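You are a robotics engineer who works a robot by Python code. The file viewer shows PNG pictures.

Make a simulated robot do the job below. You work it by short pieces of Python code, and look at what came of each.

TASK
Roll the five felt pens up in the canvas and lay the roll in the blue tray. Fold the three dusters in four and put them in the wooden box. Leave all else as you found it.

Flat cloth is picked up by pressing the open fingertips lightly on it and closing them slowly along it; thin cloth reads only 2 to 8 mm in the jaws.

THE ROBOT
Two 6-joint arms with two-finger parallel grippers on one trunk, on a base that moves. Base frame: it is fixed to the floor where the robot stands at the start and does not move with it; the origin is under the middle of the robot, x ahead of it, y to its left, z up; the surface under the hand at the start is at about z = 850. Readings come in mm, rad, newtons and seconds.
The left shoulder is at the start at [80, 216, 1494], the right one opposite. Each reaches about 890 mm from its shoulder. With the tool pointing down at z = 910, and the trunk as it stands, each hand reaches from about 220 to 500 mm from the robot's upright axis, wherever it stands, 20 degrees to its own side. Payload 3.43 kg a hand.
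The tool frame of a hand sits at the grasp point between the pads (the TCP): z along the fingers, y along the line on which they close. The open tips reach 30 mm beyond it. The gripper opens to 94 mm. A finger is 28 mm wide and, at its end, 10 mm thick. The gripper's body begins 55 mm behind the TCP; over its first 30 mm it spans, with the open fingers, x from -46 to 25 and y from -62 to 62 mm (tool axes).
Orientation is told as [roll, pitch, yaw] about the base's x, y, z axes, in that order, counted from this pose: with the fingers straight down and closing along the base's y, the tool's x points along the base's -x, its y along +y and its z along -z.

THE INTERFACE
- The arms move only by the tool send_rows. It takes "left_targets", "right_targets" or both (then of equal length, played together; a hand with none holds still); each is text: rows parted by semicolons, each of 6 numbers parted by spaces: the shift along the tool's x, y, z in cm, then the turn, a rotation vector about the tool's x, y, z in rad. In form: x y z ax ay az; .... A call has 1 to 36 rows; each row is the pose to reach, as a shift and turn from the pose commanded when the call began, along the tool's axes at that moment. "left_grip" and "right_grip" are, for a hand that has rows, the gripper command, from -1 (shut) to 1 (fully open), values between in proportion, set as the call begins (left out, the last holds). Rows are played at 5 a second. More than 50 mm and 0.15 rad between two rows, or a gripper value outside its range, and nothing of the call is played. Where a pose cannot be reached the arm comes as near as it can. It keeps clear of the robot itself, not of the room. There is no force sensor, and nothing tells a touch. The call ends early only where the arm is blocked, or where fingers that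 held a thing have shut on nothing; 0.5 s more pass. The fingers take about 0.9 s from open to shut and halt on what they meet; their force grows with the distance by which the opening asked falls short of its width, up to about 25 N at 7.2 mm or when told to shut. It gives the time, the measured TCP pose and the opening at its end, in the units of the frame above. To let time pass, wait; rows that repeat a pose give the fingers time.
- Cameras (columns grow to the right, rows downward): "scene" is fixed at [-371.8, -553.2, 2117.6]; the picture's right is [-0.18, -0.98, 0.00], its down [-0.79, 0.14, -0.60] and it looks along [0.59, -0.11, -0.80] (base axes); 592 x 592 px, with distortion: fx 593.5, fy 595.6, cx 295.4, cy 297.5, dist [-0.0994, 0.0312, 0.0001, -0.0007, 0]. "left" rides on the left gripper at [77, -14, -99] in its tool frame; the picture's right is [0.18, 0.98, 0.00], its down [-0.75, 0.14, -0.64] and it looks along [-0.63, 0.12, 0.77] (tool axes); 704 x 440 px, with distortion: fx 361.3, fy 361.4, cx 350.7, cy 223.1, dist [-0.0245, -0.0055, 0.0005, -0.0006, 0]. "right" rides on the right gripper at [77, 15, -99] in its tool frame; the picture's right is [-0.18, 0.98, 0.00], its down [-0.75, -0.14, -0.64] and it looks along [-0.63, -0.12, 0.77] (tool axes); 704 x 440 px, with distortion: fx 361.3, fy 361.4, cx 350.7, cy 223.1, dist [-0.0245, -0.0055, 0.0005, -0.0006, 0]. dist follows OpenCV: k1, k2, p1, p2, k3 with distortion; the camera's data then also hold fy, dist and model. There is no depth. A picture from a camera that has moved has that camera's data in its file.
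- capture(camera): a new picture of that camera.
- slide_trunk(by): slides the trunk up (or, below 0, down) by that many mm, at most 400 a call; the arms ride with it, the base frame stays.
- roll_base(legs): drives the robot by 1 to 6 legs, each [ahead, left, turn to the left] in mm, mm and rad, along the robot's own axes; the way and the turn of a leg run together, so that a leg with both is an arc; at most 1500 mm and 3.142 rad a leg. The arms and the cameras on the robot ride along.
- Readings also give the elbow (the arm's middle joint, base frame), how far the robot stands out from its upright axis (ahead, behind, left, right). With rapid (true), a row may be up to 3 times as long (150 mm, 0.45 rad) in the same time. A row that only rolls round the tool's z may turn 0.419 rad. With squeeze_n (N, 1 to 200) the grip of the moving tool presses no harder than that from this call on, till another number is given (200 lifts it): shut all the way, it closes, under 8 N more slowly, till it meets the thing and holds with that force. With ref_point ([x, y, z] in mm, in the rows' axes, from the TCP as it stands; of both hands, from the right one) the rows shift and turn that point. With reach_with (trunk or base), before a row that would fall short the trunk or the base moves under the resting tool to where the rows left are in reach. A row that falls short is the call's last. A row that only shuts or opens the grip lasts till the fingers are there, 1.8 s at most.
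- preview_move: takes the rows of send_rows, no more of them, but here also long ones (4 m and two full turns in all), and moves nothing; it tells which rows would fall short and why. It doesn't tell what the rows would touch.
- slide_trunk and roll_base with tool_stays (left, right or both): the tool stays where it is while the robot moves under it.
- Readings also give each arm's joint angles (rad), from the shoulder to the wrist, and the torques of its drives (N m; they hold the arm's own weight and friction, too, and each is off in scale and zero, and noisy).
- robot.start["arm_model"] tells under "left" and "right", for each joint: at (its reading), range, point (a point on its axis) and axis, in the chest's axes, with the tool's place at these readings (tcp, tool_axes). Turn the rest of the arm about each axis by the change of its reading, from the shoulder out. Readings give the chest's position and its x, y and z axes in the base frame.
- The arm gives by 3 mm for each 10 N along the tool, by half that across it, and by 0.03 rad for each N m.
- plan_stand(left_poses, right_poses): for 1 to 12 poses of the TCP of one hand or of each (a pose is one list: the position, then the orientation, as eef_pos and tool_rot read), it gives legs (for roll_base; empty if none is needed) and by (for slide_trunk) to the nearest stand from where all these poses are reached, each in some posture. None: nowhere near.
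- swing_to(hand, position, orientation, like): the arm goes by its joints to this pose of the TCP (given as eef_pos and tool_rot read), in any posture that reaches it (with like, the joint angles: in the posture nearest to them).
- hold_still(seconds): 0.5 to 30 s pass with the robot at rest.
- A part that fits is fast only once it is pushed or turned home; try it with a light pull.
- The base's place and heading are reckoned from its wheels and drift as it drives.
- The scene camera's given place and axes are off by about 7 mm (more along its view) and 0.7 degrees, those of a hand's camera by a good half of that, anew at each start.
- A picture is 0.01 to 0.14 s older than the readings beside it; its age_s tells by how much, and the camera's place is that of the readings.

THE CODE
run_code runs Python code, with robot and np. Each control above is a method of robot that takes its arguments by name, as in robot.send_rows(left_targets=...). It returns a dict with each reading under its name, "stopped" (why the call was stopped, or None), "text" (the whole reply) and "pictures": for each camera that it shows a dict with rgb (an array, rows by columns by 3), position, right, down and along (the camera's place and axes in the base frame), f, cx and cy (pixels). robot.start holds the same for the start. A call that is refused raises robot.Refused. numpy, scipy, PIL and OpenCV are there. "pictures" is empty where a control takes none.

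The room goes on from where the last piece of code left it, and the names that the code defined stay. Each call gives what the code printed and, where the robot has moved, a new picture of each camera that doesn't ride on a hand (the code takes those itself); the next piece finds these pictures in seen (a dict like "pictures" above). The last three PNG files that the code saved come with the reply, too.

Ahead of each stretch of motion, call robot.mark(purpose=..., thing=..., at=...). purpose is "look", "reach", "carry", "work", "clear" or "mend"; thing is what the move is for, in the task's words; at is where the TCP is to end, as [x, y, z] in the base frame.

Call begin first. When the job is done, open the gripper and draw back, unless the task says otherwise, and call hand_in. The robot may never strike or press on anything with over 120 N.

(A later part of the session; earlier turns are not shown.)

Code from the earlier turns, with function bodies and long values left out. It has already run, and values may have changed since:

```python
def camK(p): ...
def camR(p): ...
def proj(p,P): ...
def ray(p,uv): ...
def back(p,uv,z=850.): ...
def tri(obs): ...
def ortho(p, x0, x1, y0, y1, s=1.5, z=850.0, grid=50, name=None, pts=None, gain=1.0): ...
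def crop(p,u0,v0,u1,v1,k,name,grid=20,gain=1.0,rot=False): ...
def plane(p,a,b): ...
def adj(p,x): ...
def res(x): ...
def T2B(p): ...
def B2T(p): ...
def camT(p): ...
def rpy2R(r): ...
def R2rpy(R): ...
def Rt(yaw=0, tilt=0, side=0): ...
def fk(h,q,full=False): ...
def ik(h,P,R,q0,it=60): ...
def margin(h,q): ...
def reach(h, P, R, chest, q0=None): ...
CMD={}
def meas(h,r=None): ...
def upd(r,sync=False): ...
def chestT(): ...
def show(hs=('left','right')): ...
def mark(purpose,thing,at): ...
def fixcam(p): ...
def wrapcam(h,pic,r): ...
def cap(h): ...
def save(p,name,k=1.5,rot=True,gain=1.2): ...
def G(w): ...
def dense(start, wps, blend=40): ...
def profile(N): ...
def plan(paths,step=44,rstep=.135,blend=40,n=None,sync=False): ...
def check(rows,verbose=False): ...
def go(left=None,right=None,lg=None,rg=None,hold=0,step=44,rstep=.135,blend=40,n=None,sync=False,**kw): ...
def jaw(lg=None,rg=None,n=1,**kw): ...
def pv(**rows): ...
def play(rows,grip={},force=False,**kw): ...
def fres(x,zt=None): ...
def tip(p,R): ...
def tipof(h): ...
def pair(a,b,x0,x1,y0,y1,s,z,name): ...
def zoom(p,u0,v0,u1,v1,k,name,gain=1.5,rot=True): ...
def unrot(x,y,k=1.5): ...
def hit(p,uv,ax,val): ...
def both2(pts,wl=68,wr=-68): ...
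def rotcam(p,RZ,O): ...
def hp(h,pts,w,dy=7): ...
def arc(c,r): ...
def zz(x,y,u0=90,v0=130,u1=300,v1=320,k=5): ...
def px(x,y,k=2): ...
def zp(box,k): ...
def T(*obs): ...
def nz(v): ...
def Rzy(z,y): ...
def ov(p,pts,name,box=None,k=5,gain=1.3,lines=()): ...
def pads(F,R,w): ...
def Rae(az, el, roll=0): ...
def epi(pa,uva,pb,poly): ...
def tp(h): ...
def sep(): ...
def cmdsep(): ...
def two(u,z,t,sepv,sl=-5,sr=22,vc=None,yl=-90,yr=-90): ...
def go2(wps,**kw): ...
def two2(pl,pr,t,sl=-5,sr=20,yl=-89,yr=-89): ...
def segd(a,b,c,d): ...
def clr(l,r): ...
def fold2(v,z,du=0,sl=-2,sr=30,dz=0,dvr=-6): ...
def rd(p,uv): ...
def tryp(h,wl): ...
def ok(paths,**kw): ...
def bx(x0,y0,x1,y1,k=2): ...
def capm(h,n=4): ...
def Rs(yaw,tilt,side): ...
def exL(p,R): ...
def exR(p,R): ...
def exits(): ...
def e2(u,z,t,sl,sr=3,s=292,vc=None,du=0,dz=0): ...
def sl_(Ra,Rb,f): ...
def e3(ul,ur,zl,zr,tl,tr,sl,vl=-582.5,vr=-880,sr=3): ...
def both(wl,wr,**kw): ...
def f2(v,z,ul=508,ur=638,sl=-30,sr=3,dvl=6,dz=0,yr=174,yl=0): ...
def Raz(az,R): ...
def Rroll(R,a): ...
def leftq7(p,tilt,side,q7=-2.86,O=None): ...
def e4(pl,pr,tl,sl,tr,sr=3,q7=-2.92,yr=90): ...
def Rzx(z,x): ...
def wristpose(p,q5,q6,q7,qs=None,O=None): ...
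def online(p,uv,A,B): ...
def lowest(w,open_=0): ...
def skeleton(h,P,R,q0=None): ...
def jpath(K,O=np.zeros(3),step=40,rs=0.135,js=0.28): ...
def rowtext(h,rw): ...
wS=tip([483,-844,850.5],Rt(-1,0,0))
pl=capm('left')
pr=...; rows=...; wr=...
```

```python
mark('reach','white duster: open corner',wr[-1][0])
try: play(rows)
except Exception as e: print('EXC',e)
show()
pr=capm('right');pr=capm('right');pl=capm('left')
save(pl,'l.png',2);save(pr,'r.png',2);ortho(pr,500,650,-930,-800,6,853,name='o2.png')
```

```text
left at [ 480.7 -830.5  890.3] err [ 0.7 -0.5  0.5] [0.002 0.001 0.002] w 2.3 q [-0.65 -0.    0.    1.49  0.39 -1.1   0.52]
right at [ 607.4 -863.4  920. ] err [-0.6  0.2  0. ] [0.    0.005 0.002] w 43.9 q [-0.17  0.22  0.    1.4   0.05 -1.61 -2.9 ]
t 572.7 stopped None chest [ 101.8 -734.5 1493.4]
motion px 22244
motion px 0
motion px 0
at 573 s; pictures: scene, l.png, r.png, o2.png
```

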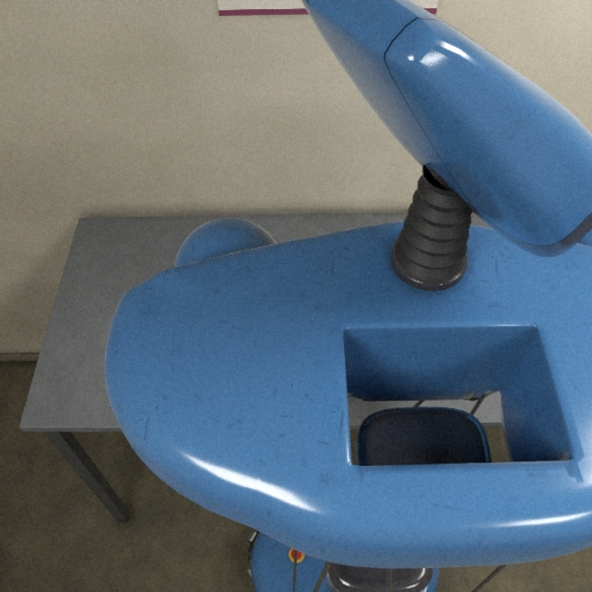

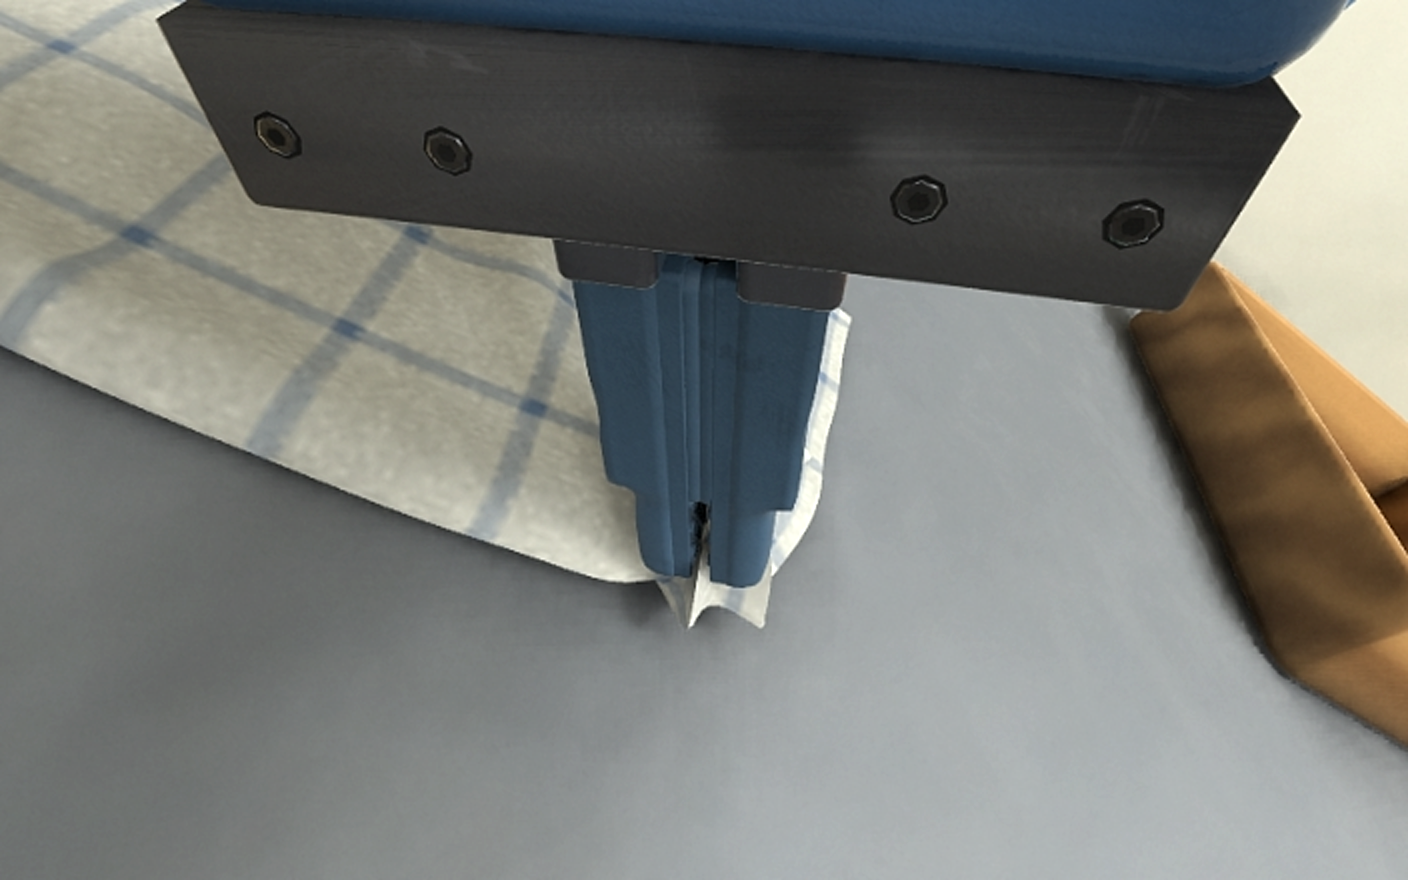

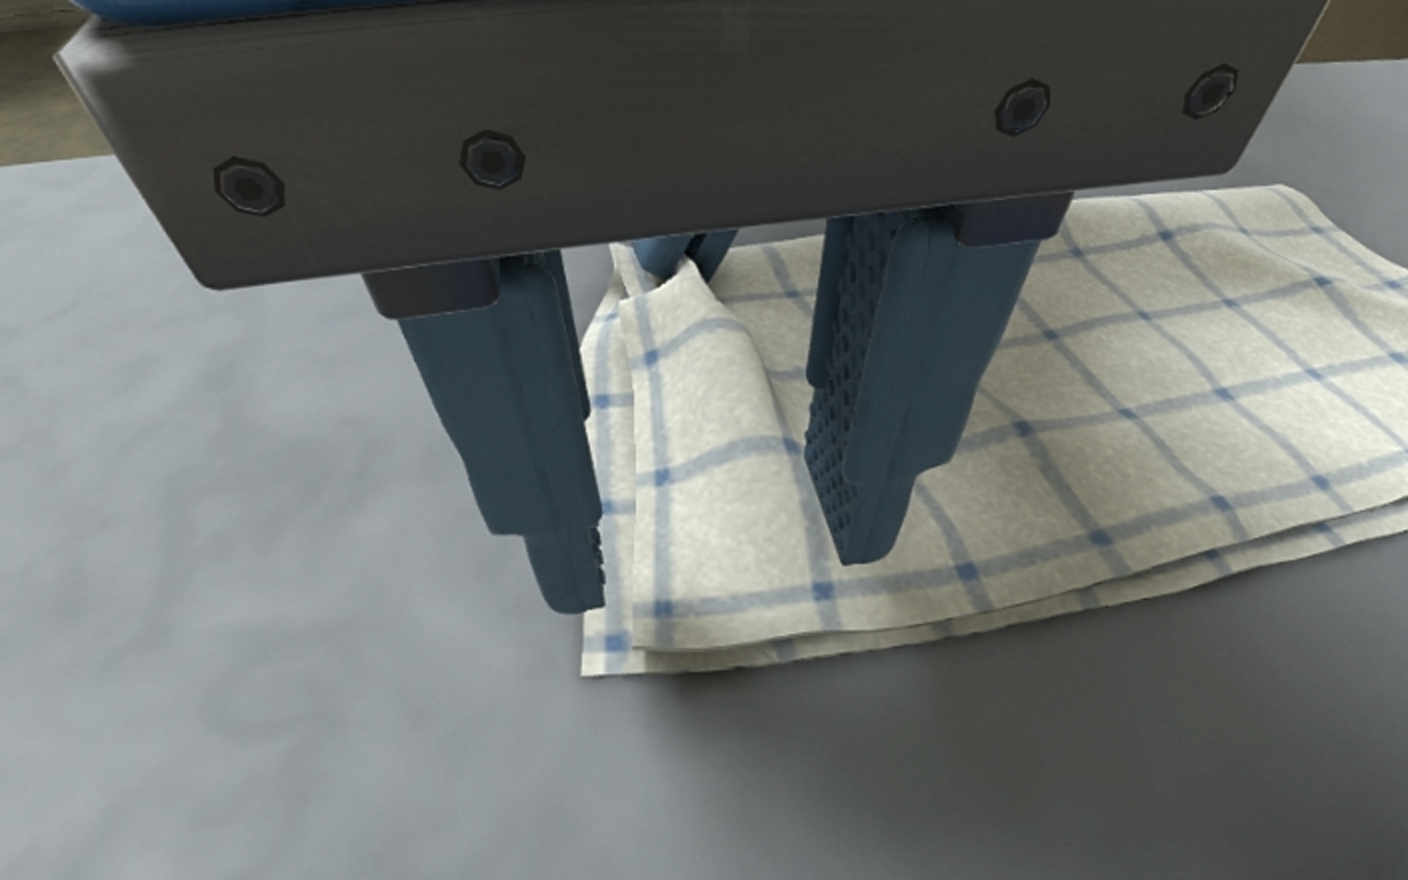

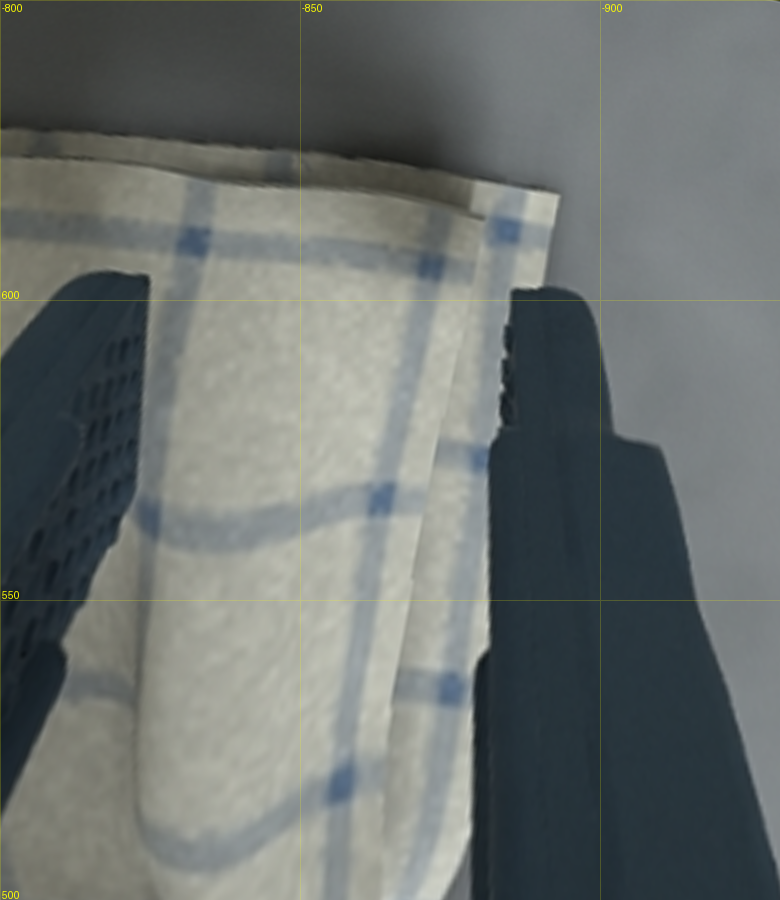

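```python
wO=tip([603,-861.5,850.7],Rt(172,0,2))
mark('reach','white duster: open corner',wO[0])
try:
    go(right=[wO],step=16)
    show(('right',))
    jaw(rg=0,n=1,squeeze_n=7)
except Exception as e: print('EXC',e)
show()
pr=capm('right');pr=capm('right');pl=capm('left')
save(pl,'l.png',2);save(pr,'r.png',2)
```

```text
right at [ 603.3 -862.6  882.9] err [ 0.3 -0.1  2.2] [-0.001  0.002  0.002] w 43.9 q [-0.18  0.22  0.    1.28  0.04 -1.49 -2.82]
t 573.7 stopped None chest [ 100.8 -733.6 1493.5]
left at [ 480.3 -830.2  890.4] err [ 0.3 -0.1  0.6] [0.002 0.001 0.002] w 2.3 q [-0.65 -0.    0.    1.49  0.39 -1.1   0.52]
right at [ 603.4 -862.   883.2] err [0.4 0.6 2.5] [ 0.006  0.005 -0.004] w 11.8 q [-0.18  0.22  0.    1.28  0.04 -1.5  -2.82]
t 576.9 stopped None chest [ 101.  -733.8 1493.4]
motion px 0
motion px 142723
motion px 0
at 577 s; pictures: scene, l.png, r.png
```

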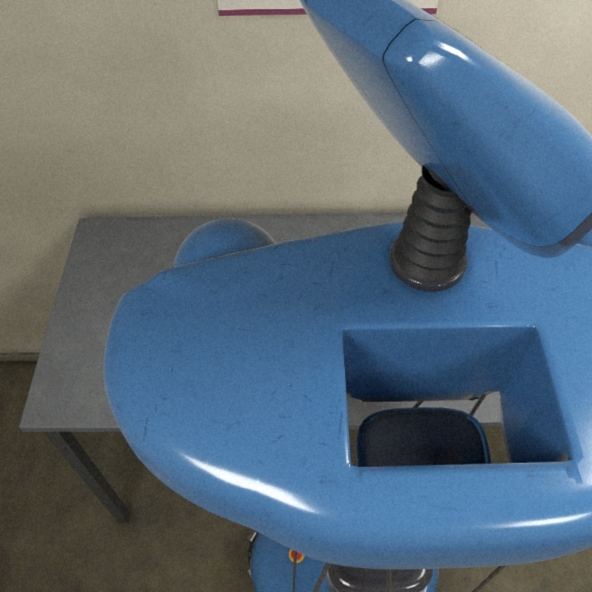

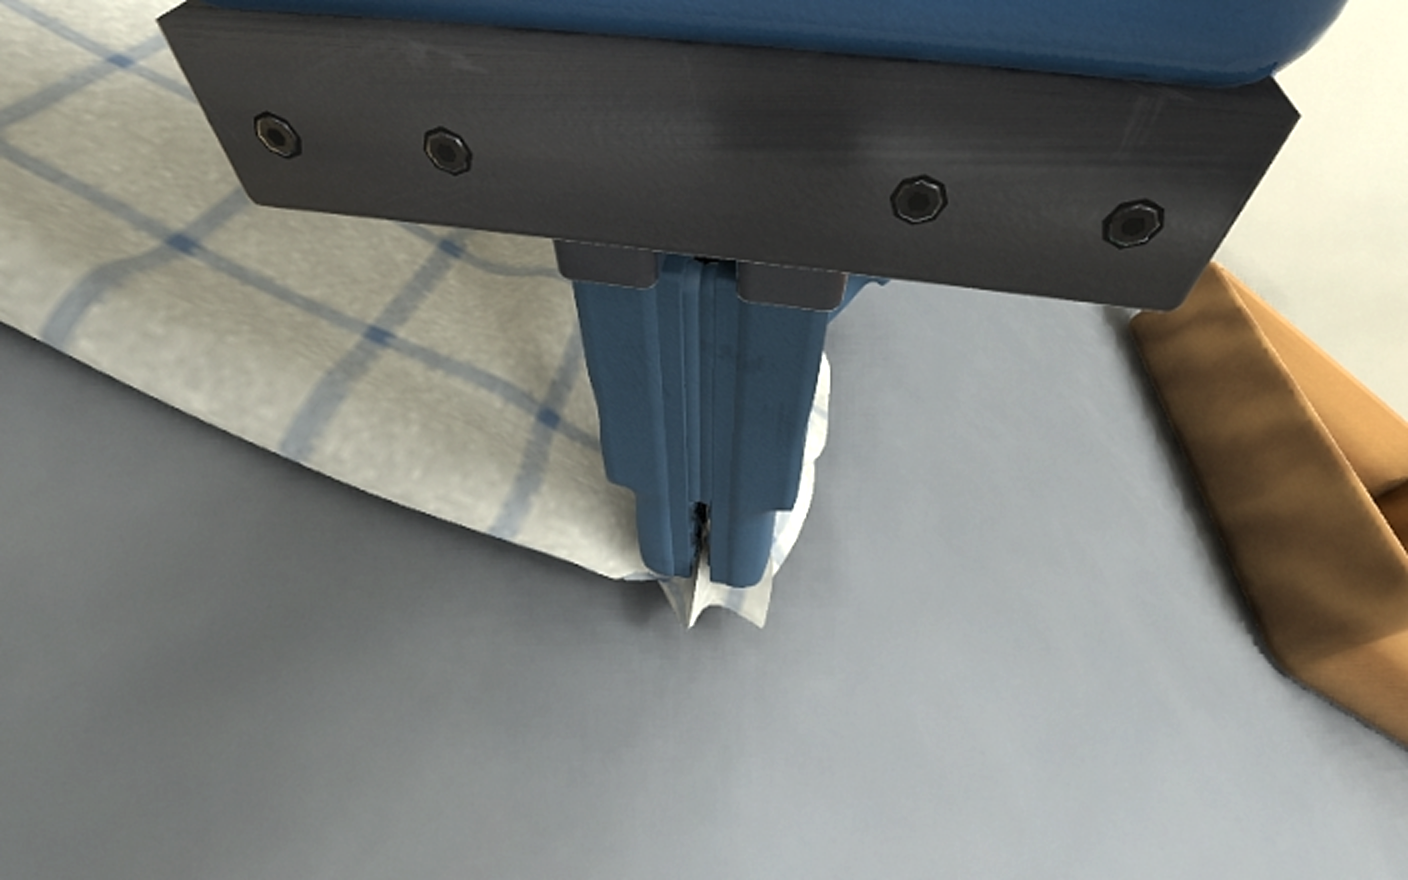

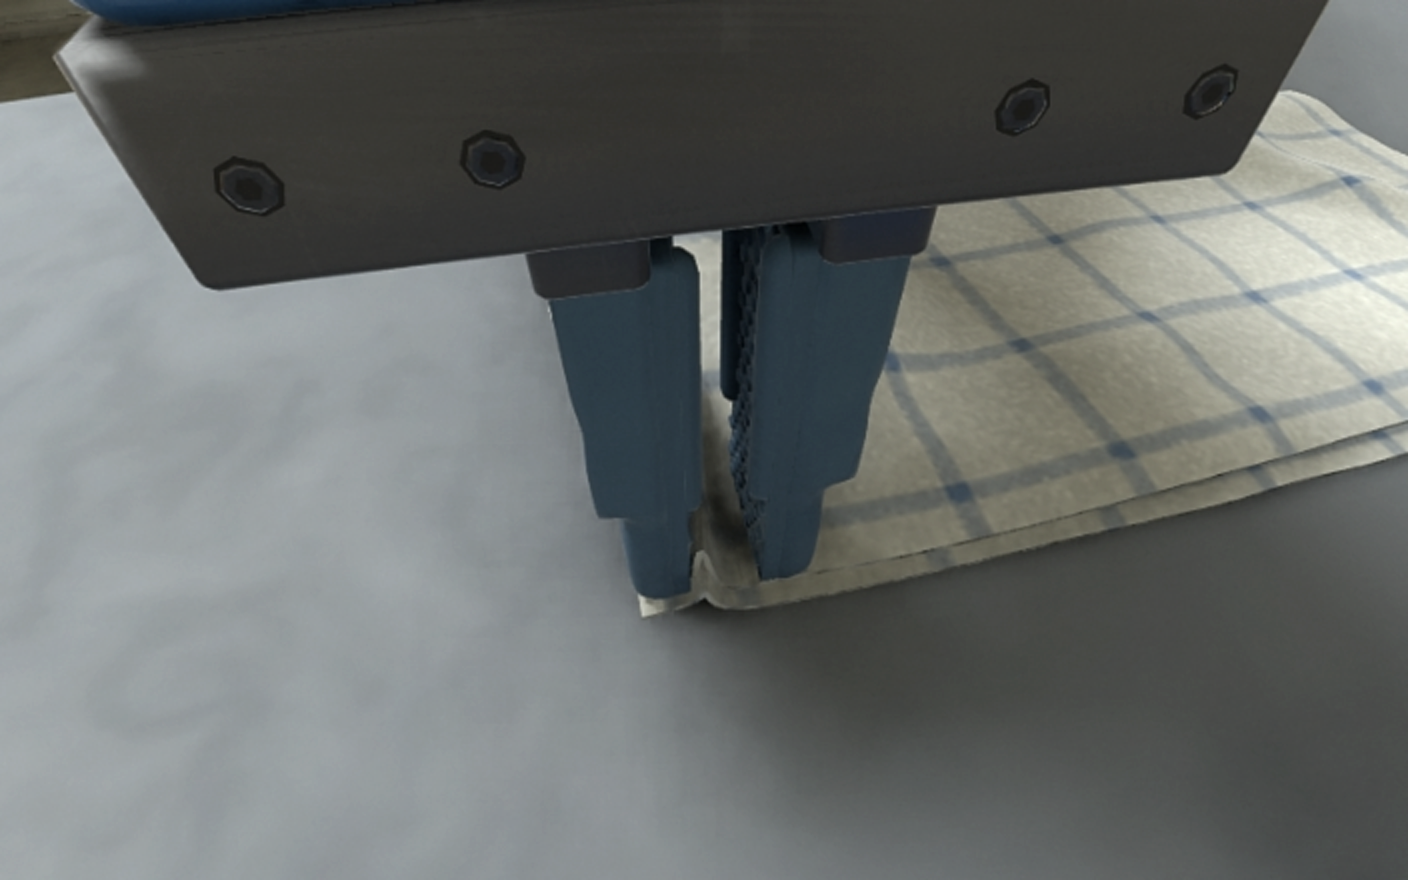

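```python
zoom(pr,*bx(600,420,860,660),8,'z1.png',1.7)
try: jaw(rg=0,n=1,squeeze_n=22)
except Exception as e: print('EXC',e)
show(('right',))
pr=capm('right');pr=capm('right');zoom(pr,*bx(600,420,860,660),8,'z2.png',1.7)
```

```text
right at [ 603.7 -862.1  884.3] err [0.7 0.4 3.6] [ 0.003 -0.    -0.003] w 6.8 q [-0.18  0.22  0.    1.28  0.04 -1.5  -2.82]
t 577.5 stopped None chest [ 100.8 -733.8 1493.4]
motion px 39
motion px 137020
at 578 s; pictures: scene, z1.png, z2.png
```

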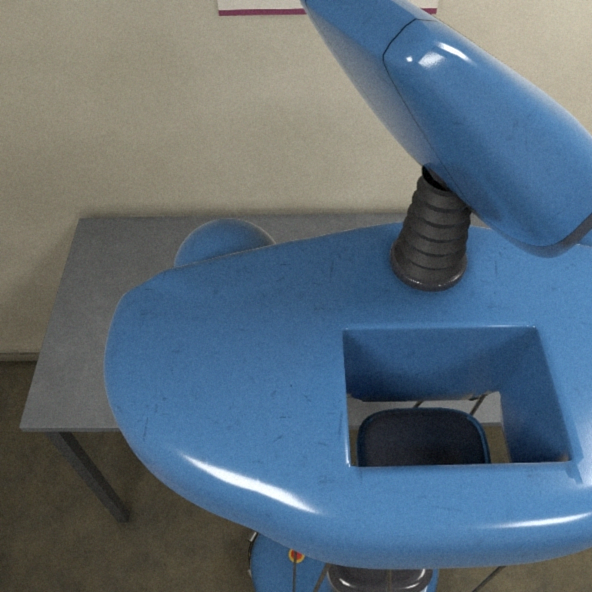

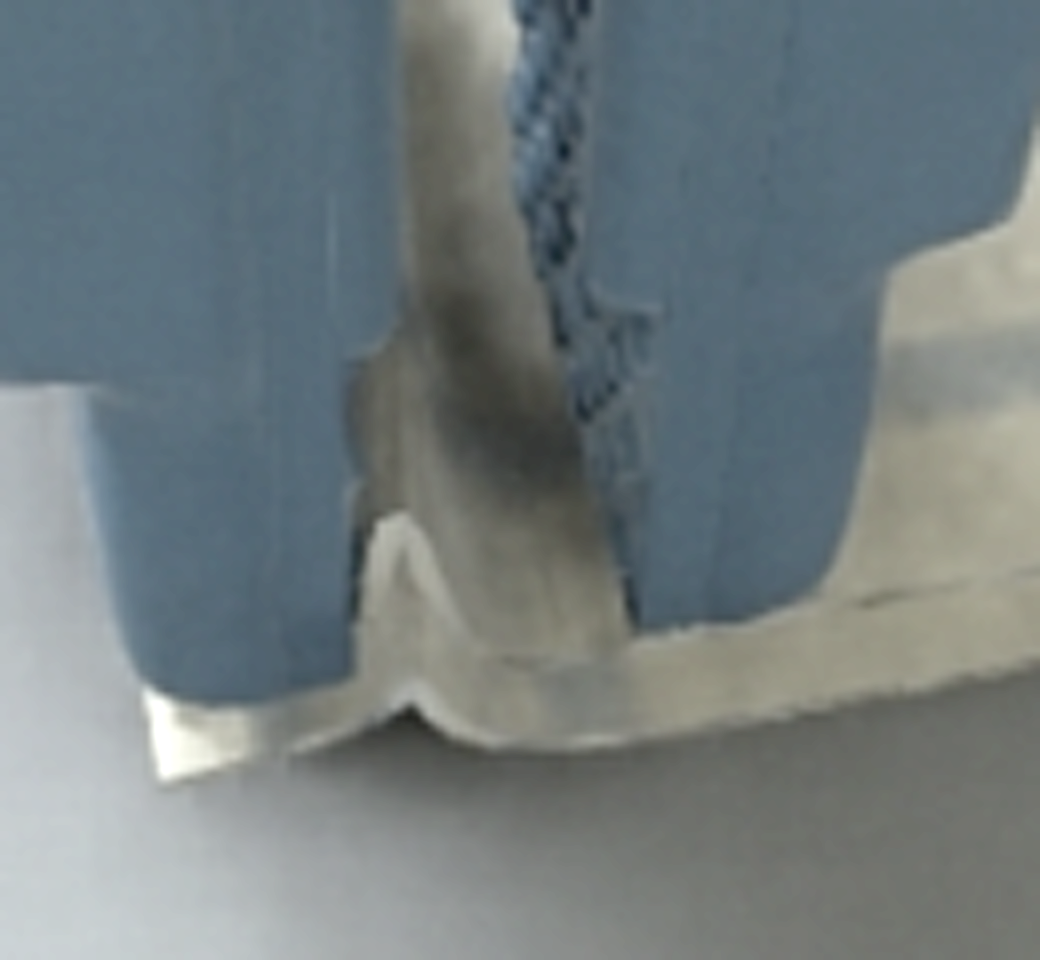

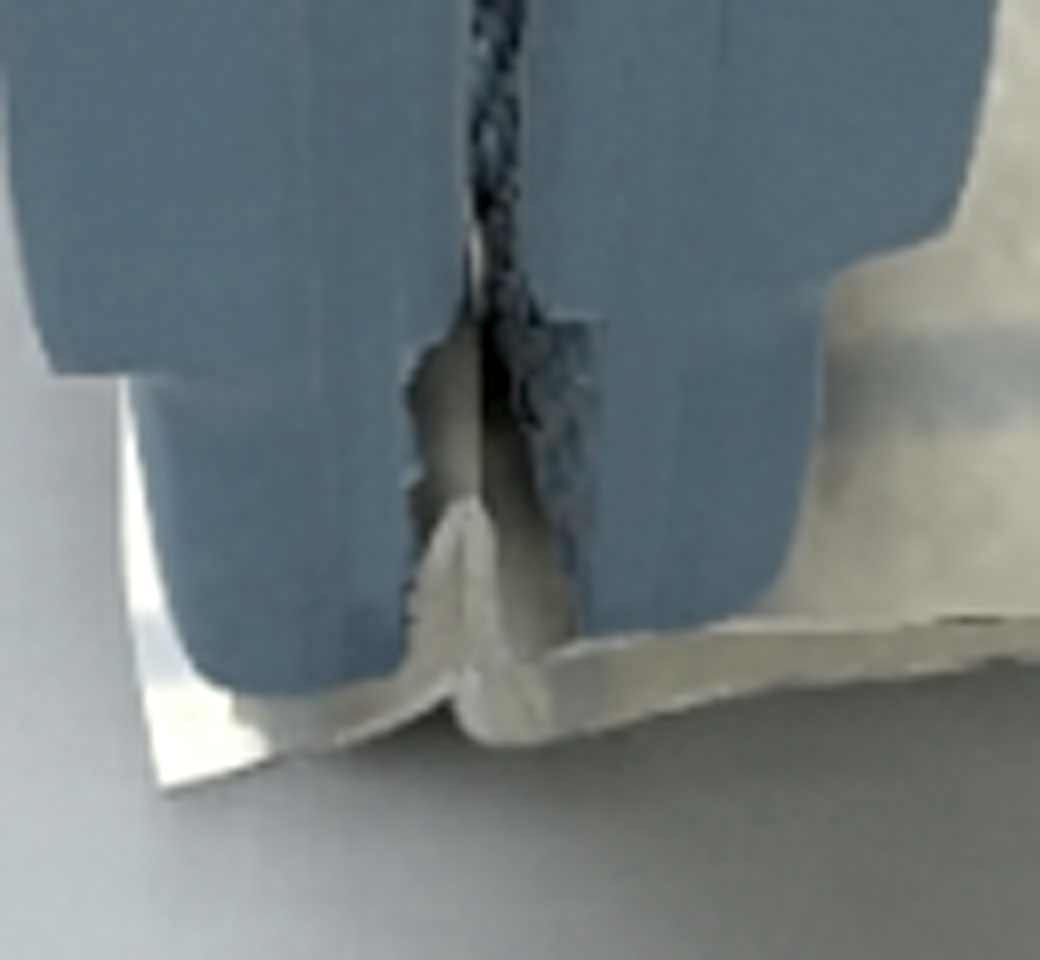

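```python
wl=[tip([483,-838,896],Rt(-1,6,-30))]; wr=[tip([603,-858,868],Rt(172,0,2)),tip([603,-846,896],Rt(174,0,3))]
mark('work','white duster: second fold',wr[-1][0])
try: go(left=wl,right=wr,step=14)
except Exception as e: print('EXC',e)
show()
pr=capm('right');pr=capm('right');pl=capm('left')
save(pl,'l.png',2);save(pr,'r.png',2)
```

```text
left at [ 480.1 -823.5  922.2] err [ 0.1 -0.5  0.4] [0.002 0.001 0.002] w 2.3 q [-0.64 -0.03  0.    1.62  0.38 -1.2   0.55]
right at [ 602.4 -847.   926.5] err [-0.6  0.5  0.5] [-0.     0.007  0.002] w 4.2 q [-0.21  0.21  0.    1.43  0.05 -1.64 -2.82]
t 579.0 stopped None chest [ 101.7 -734.  1493.4]
motion px 0
motion px 0
motion px 0
at 579 s; pictures: scene, l.png, r.png
```

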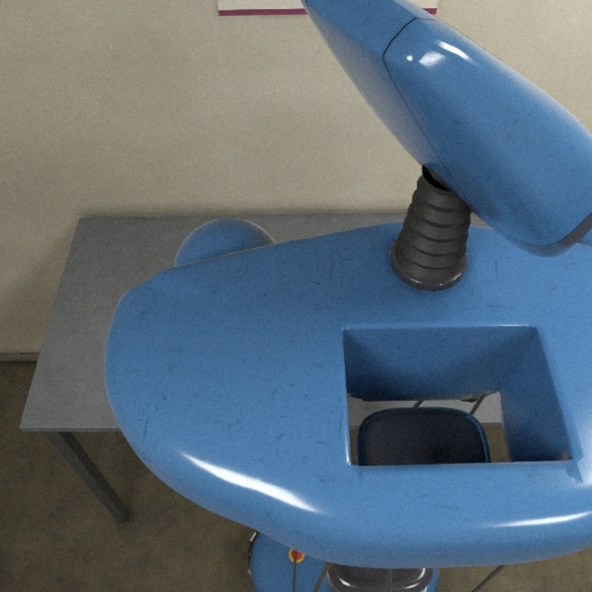

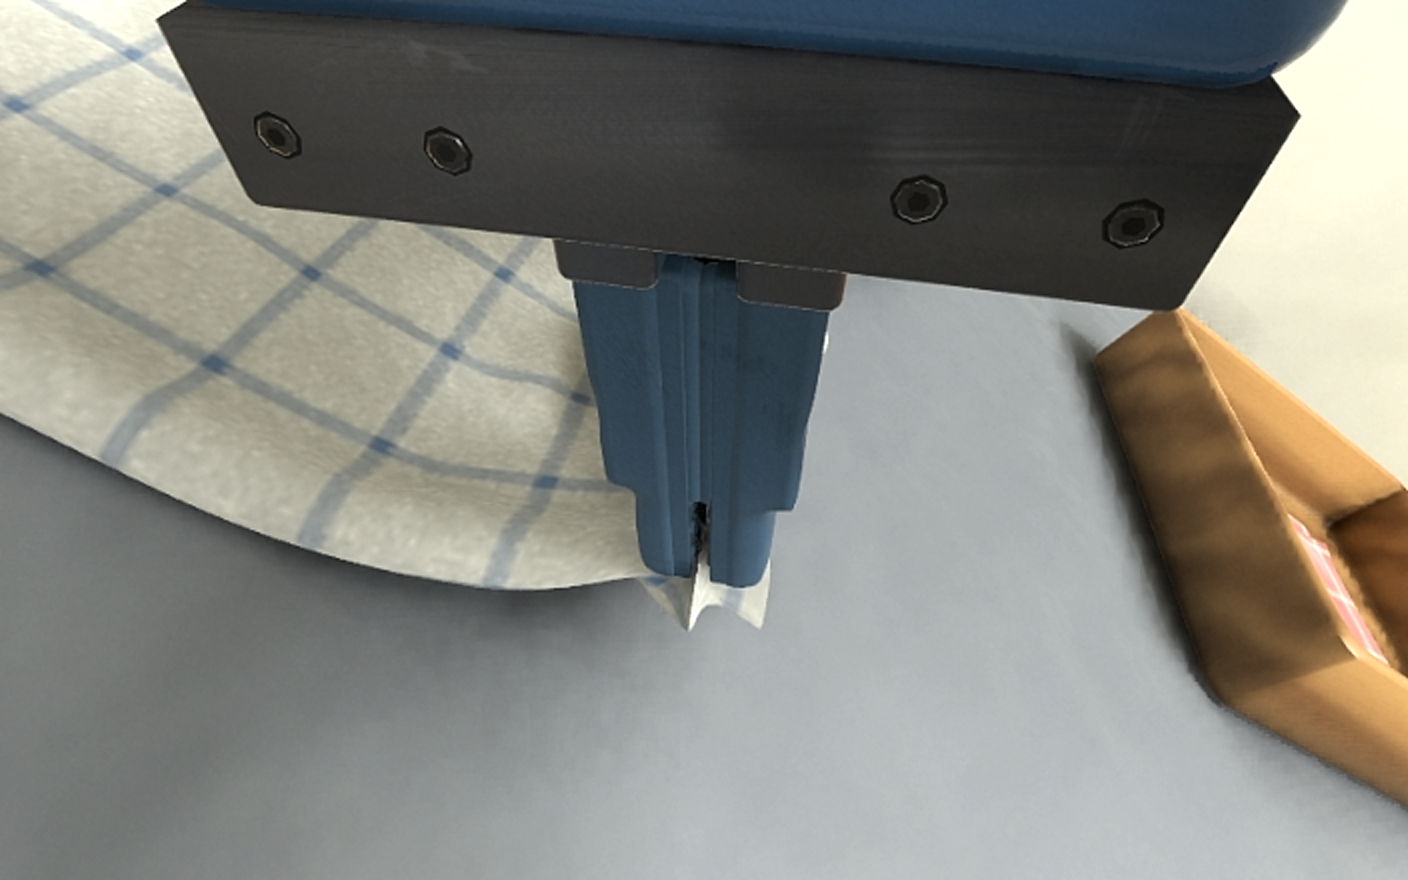

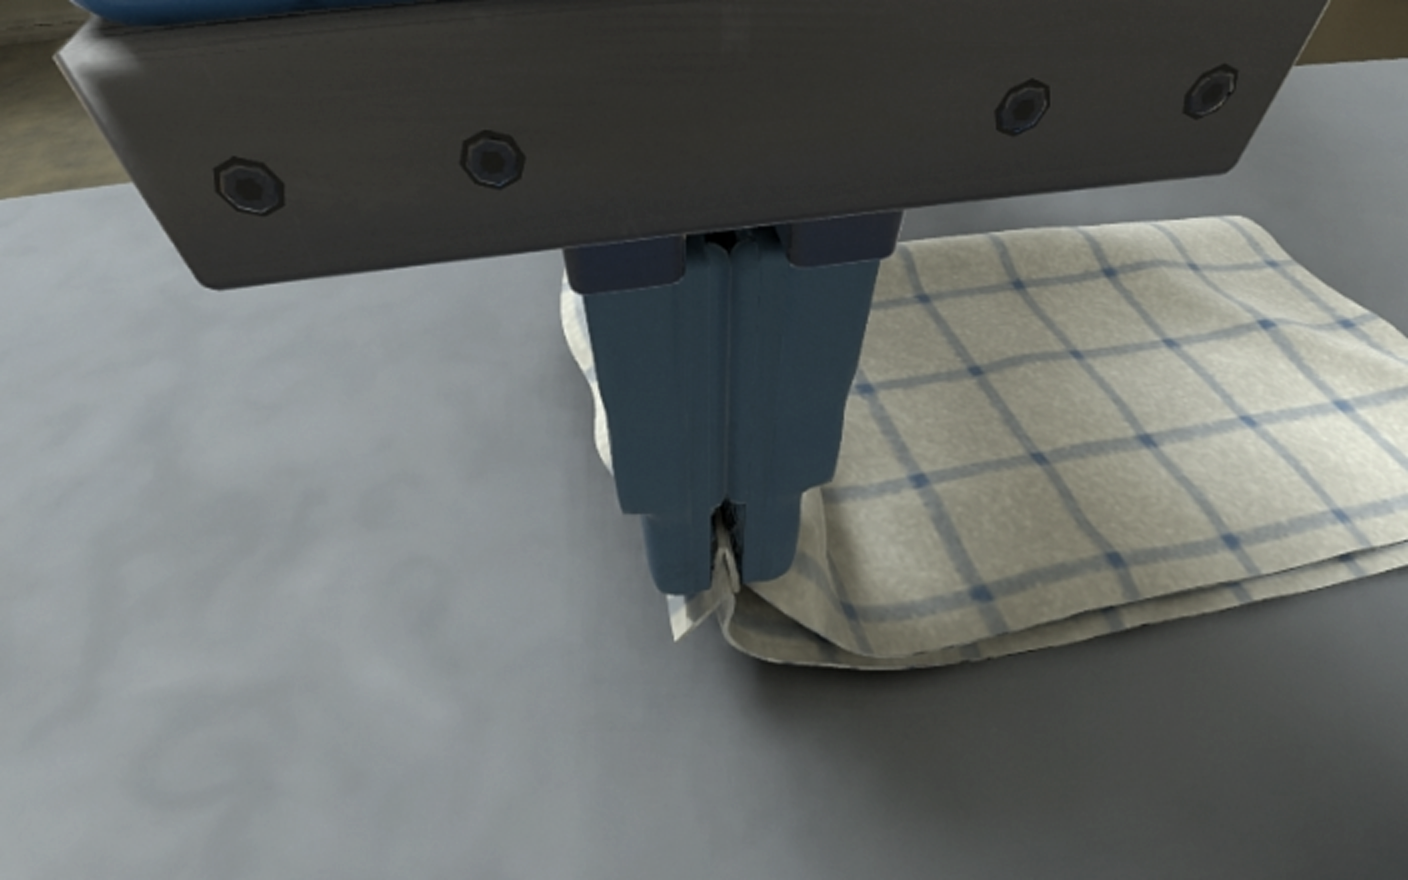

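```python
ortho(pr,420,680,-880,-500,2.8,854,name='o2.png');ortho(pl,420,680,-880,-500,2.8,854,name='o.png')
```

```text
at 579 s; pictures: o2.png, o.png
```

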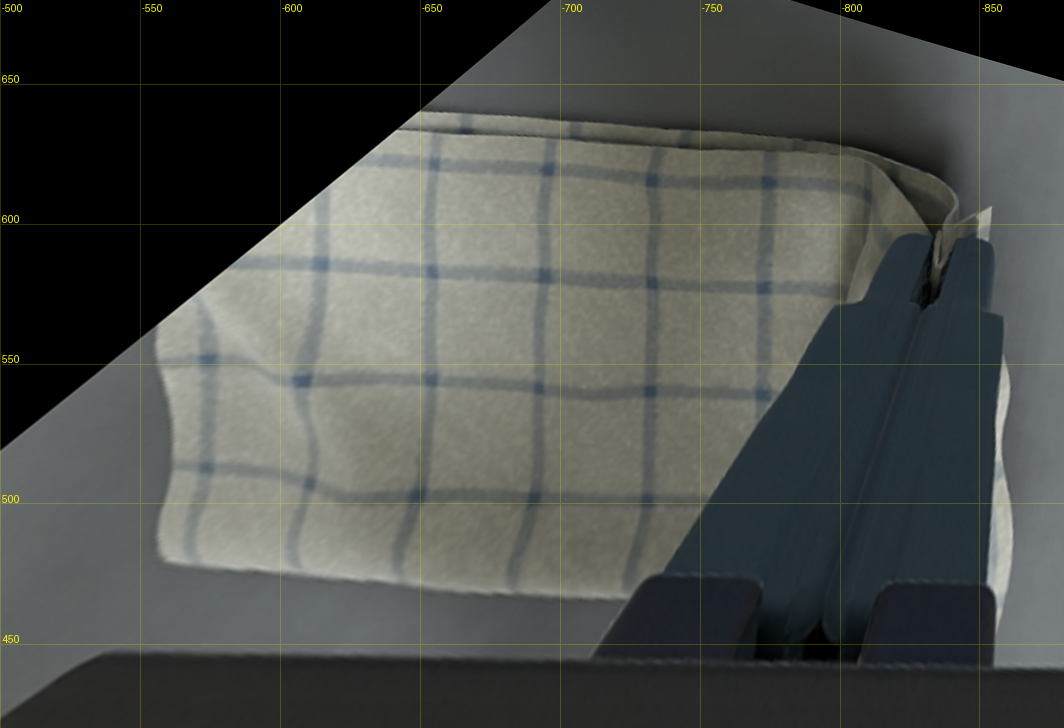

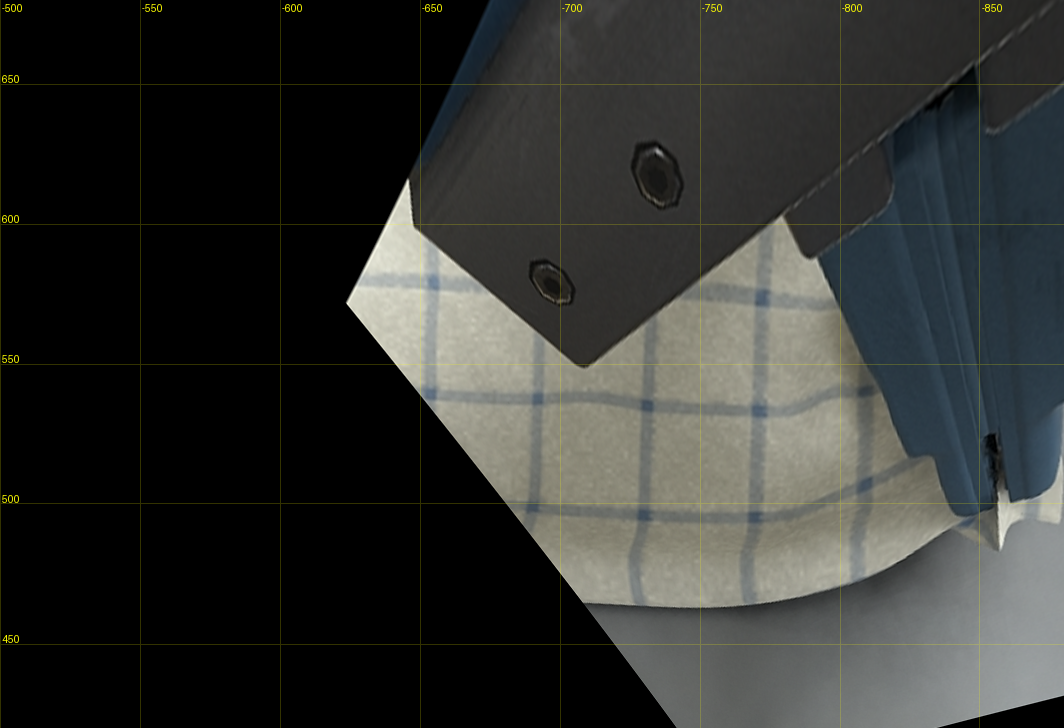

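```python
def g2(v,z,dvl=7,yr=174,yl=-3,sl=-30,sr=3,dz=0):
    du=(v+846)*0.092
    return f2(v,z,ul=483+du,ur=603+du,sl=sl,sr=sr,dvl=dvl,dz=dz,yr=yr,yl=yl)
W=[g2(-792,940),g2(-730,952),g2(-670,931),g2(-637,892)]
rows,ff,t=both([w[0] for w in W],[w[1] for w in W],step=28); print(len(rows['left']),ff,t); 
if check(rows,True) and 'every row' in t:
    mark('work','white duster: second fold',W[-1][1][0])
    try: play(rows)
    except Exception as e: print('EXC',e)
    show()
    pl=capm('left');pl=capm('left'); pr=capm('right')
    save(pl,'l.png',2);save(pr,'r.png',2)
    ortho(pr,440,680,-780,-520,3.5,856,name='o2.png')
```

```text
10 [171, 176, 181, 185, 190, 194, 197, 200, 202, 203] every row is in reach
left 10 rows; margin 0.53 jump 0.09 end [ 0.01 -0.18  0.    1.75  0.53 -1.45 -0.1 ]
right 10 rows; margin 0.21 jump 0.13 end [-0.59  0.56  0.    0.88  0.04 -1.41 -2.44]
left at [ 498.3 -615.5  917.6] err [ 0.  -0.5 -0.1] [0.    0.004 0.001] w 2.3 q [ 0.01 -0.18  0.    1.75  0.53 -1.45 -0.1 ]
right at [ 621.8 -638.6  922.2] err [-0.4 -0.   0.2] [0.001 0.007 0.002] w 4.2 q [-0.59  0.56  0.    0.88  0.05 -1.42 -2.45]
t 581.8 stopped None chest [ 101.6 -734.2 1493.4]
motion px 0
motion px 23575
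motion px 0
at 582 s; pictures: scene, l.png, r.png, o2.png
```

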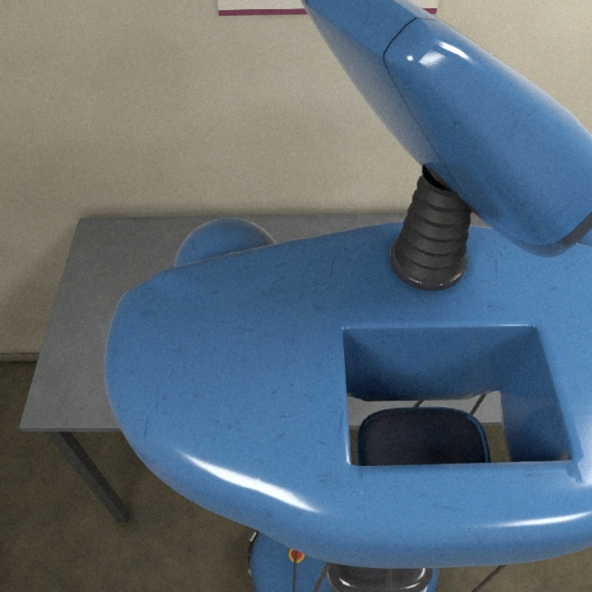

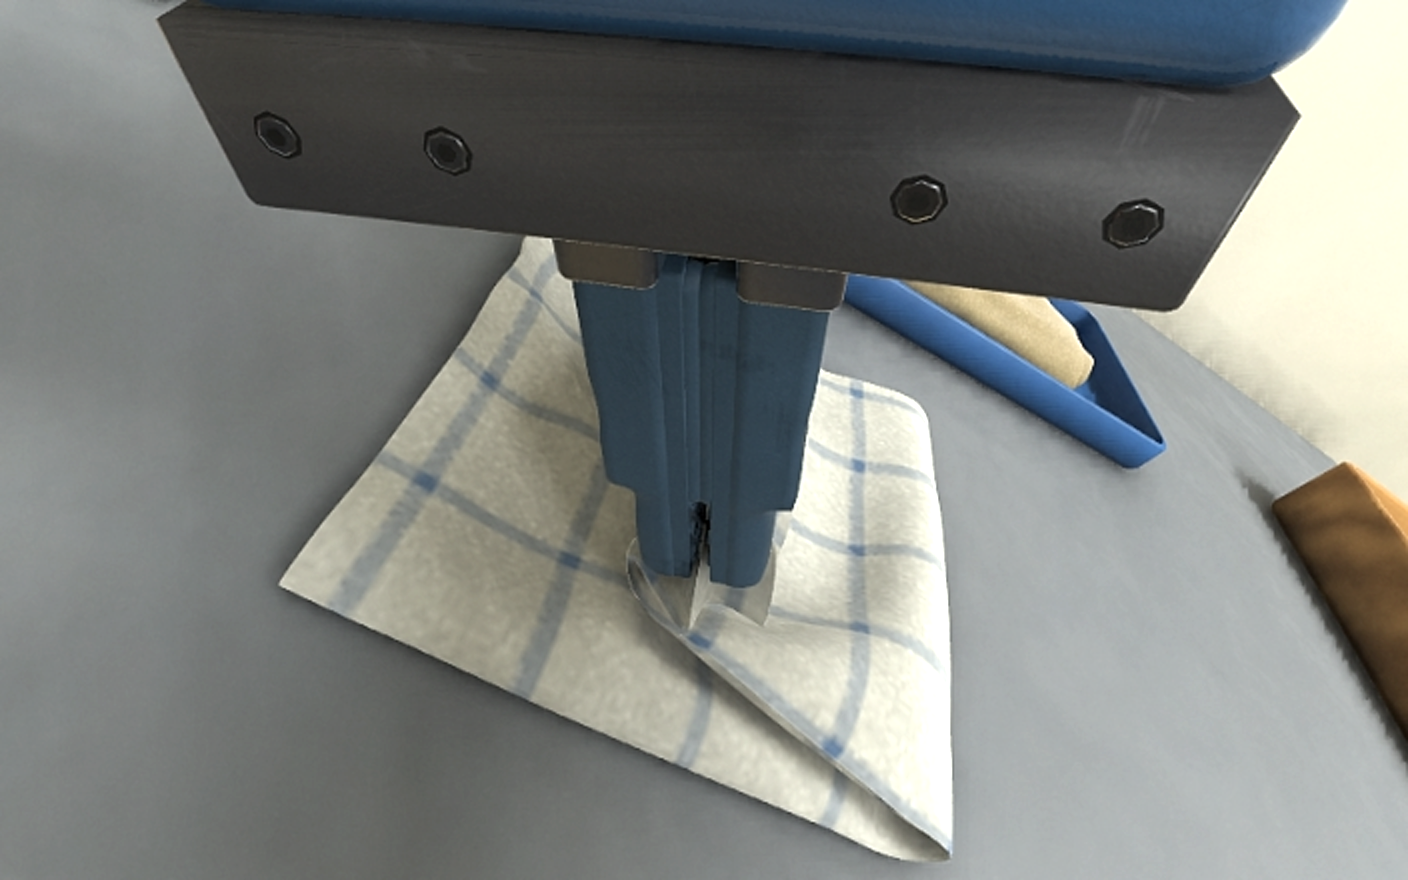

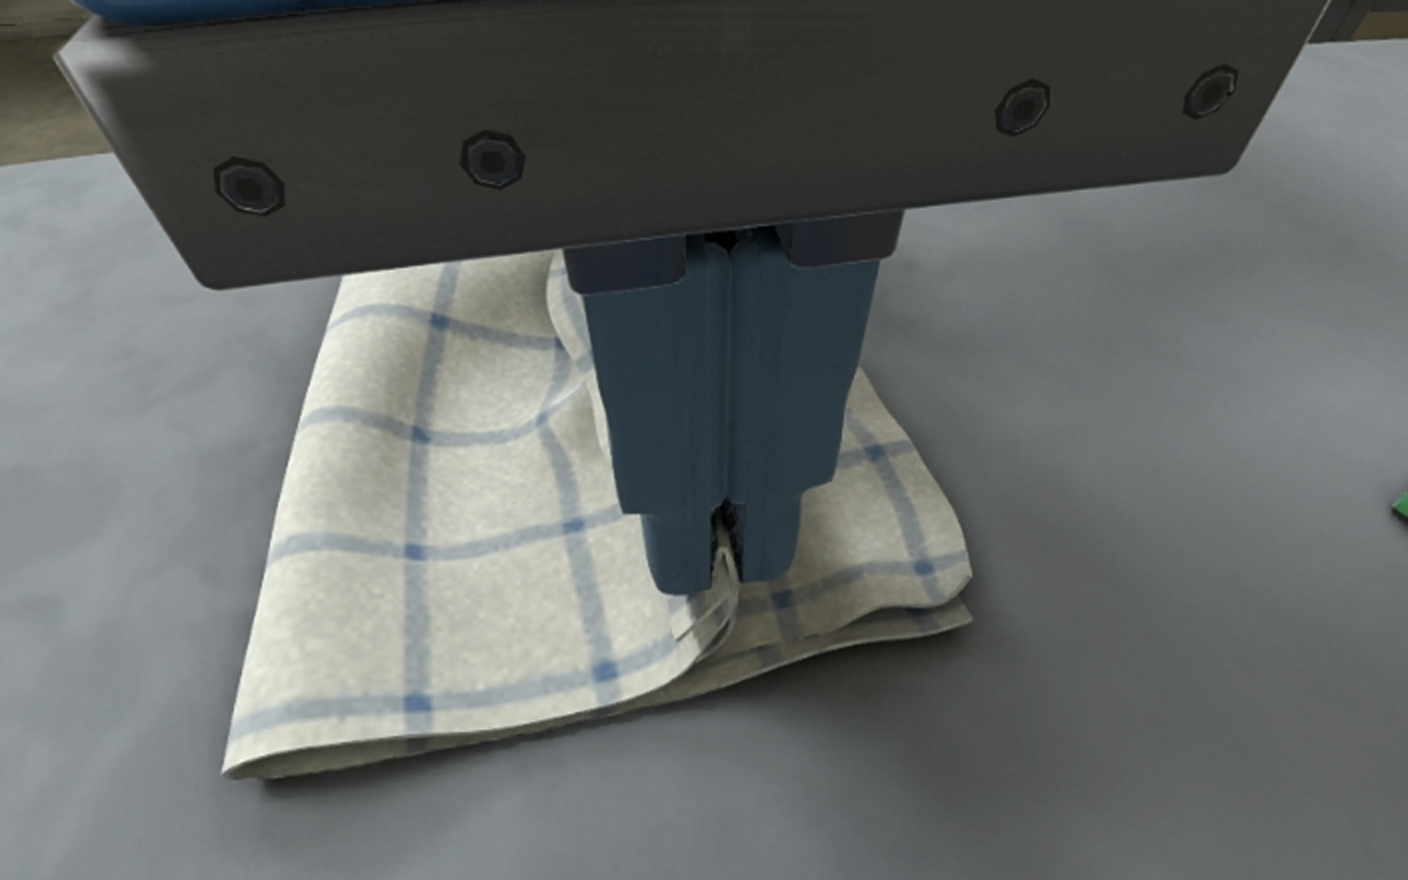

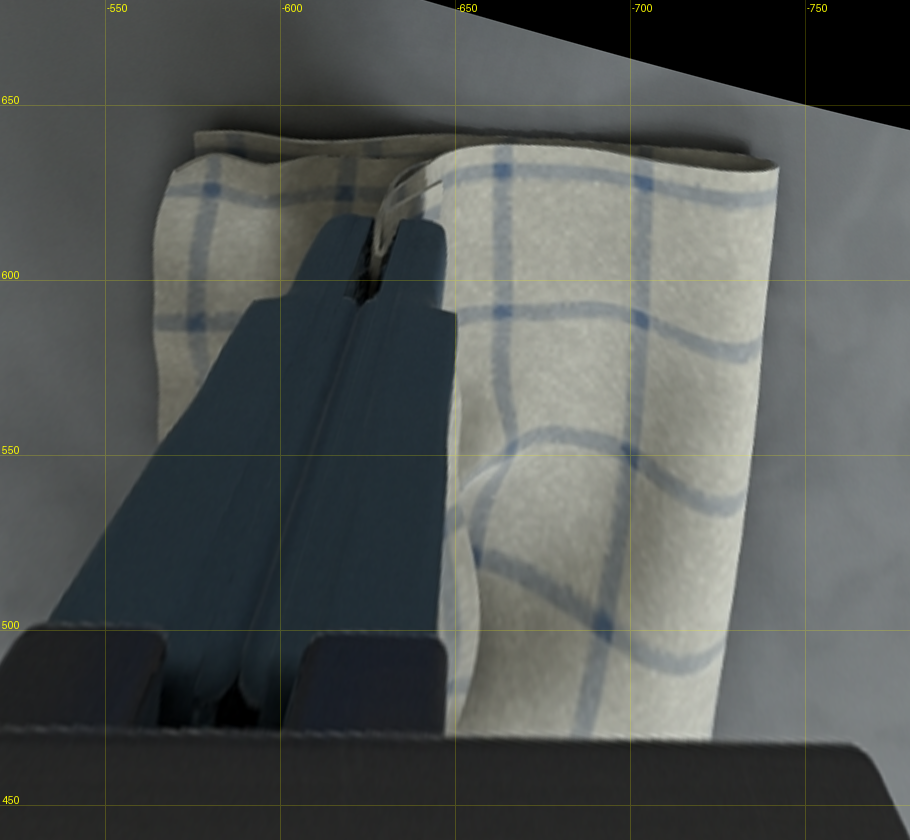

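```python
W=[g2(-616,864,sl=-16,sr=0,dz=1)]
rows,ff,t=both([w[0] for w in W],[w[1] for w in W],step=16); print(len(rows['left']),ff,t); 
if check(rows,True) and 'every row' in t and min(ff)>115:
    mark('work','white duster: second fold',W[-1][1][0])
    try:
        play(rows)
        jaw(lg=26,rg=26,n=1)
        PL,RL_=CMD['left'];PR,RR_=CMD['right']
        wl=[(PL+[1,20,4],RL_),(PL+[2,42,16],RL_),(PL+[0,70,75],Rt(-3,8,-22))]
        wr=[(PR+[1,20,4],RR_),(PR+[2,42,16],RR_),(PR+[0,30,75],Rt(165,0,0))]
        mark('clear','white duster',wl[-1][0])
        go(left=wl,right=wr,step=24,blend=12,sync=True)
    except Exception as e: print('EXC',e)
    show()
    pl=capm('left');pl=capm('left'); pr=capm('right')
    save(pl,'l.png',2);save(pr,'r.png',2)
    ortho(pr,440,680,-780,-520,3.5,856,name='o2.png')
```

```text
3 [184, 166, 156] every row is in reach
left 3 rows; margin 0.58 jump 0.1 end [-0.09 -0.17  0.    1.73  0.27 -1.39  0.01]
right 3 rows; margin 0.41 jump 0.17 end [-0.64  0.75  0.    0.44  0.   -1.19 -2.39]
UNREACHABLE right 1 [ 626. -582.  906.] [-0.69  0.95  0.    0.07  0.   -1.02 -2.35] 8.8
EXC unreachable
left at [ 500.6 -600.8  893.7] err [ 0.5 -0.   0.2] [-0.    -0.002 -0.002] w 26.2 q [-0.09 -0.17  0.    1.73  0.27 -1.4   0.01]
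right at [ 623.5 -615.6  894.4] err [-0.7  0.4  0.4] [0.005 0.001 0.002] w 26.2 q [-0.64  0.73  0.    0.48  0.   -1.2  -2.4 ]
t 584.0 stopped None chest [ 101.7 -733.9 1493.4]
motion px 0
motion px 0
motion px 0
at 584 s; pictures: scene, l.png, r.png, o2.png
```

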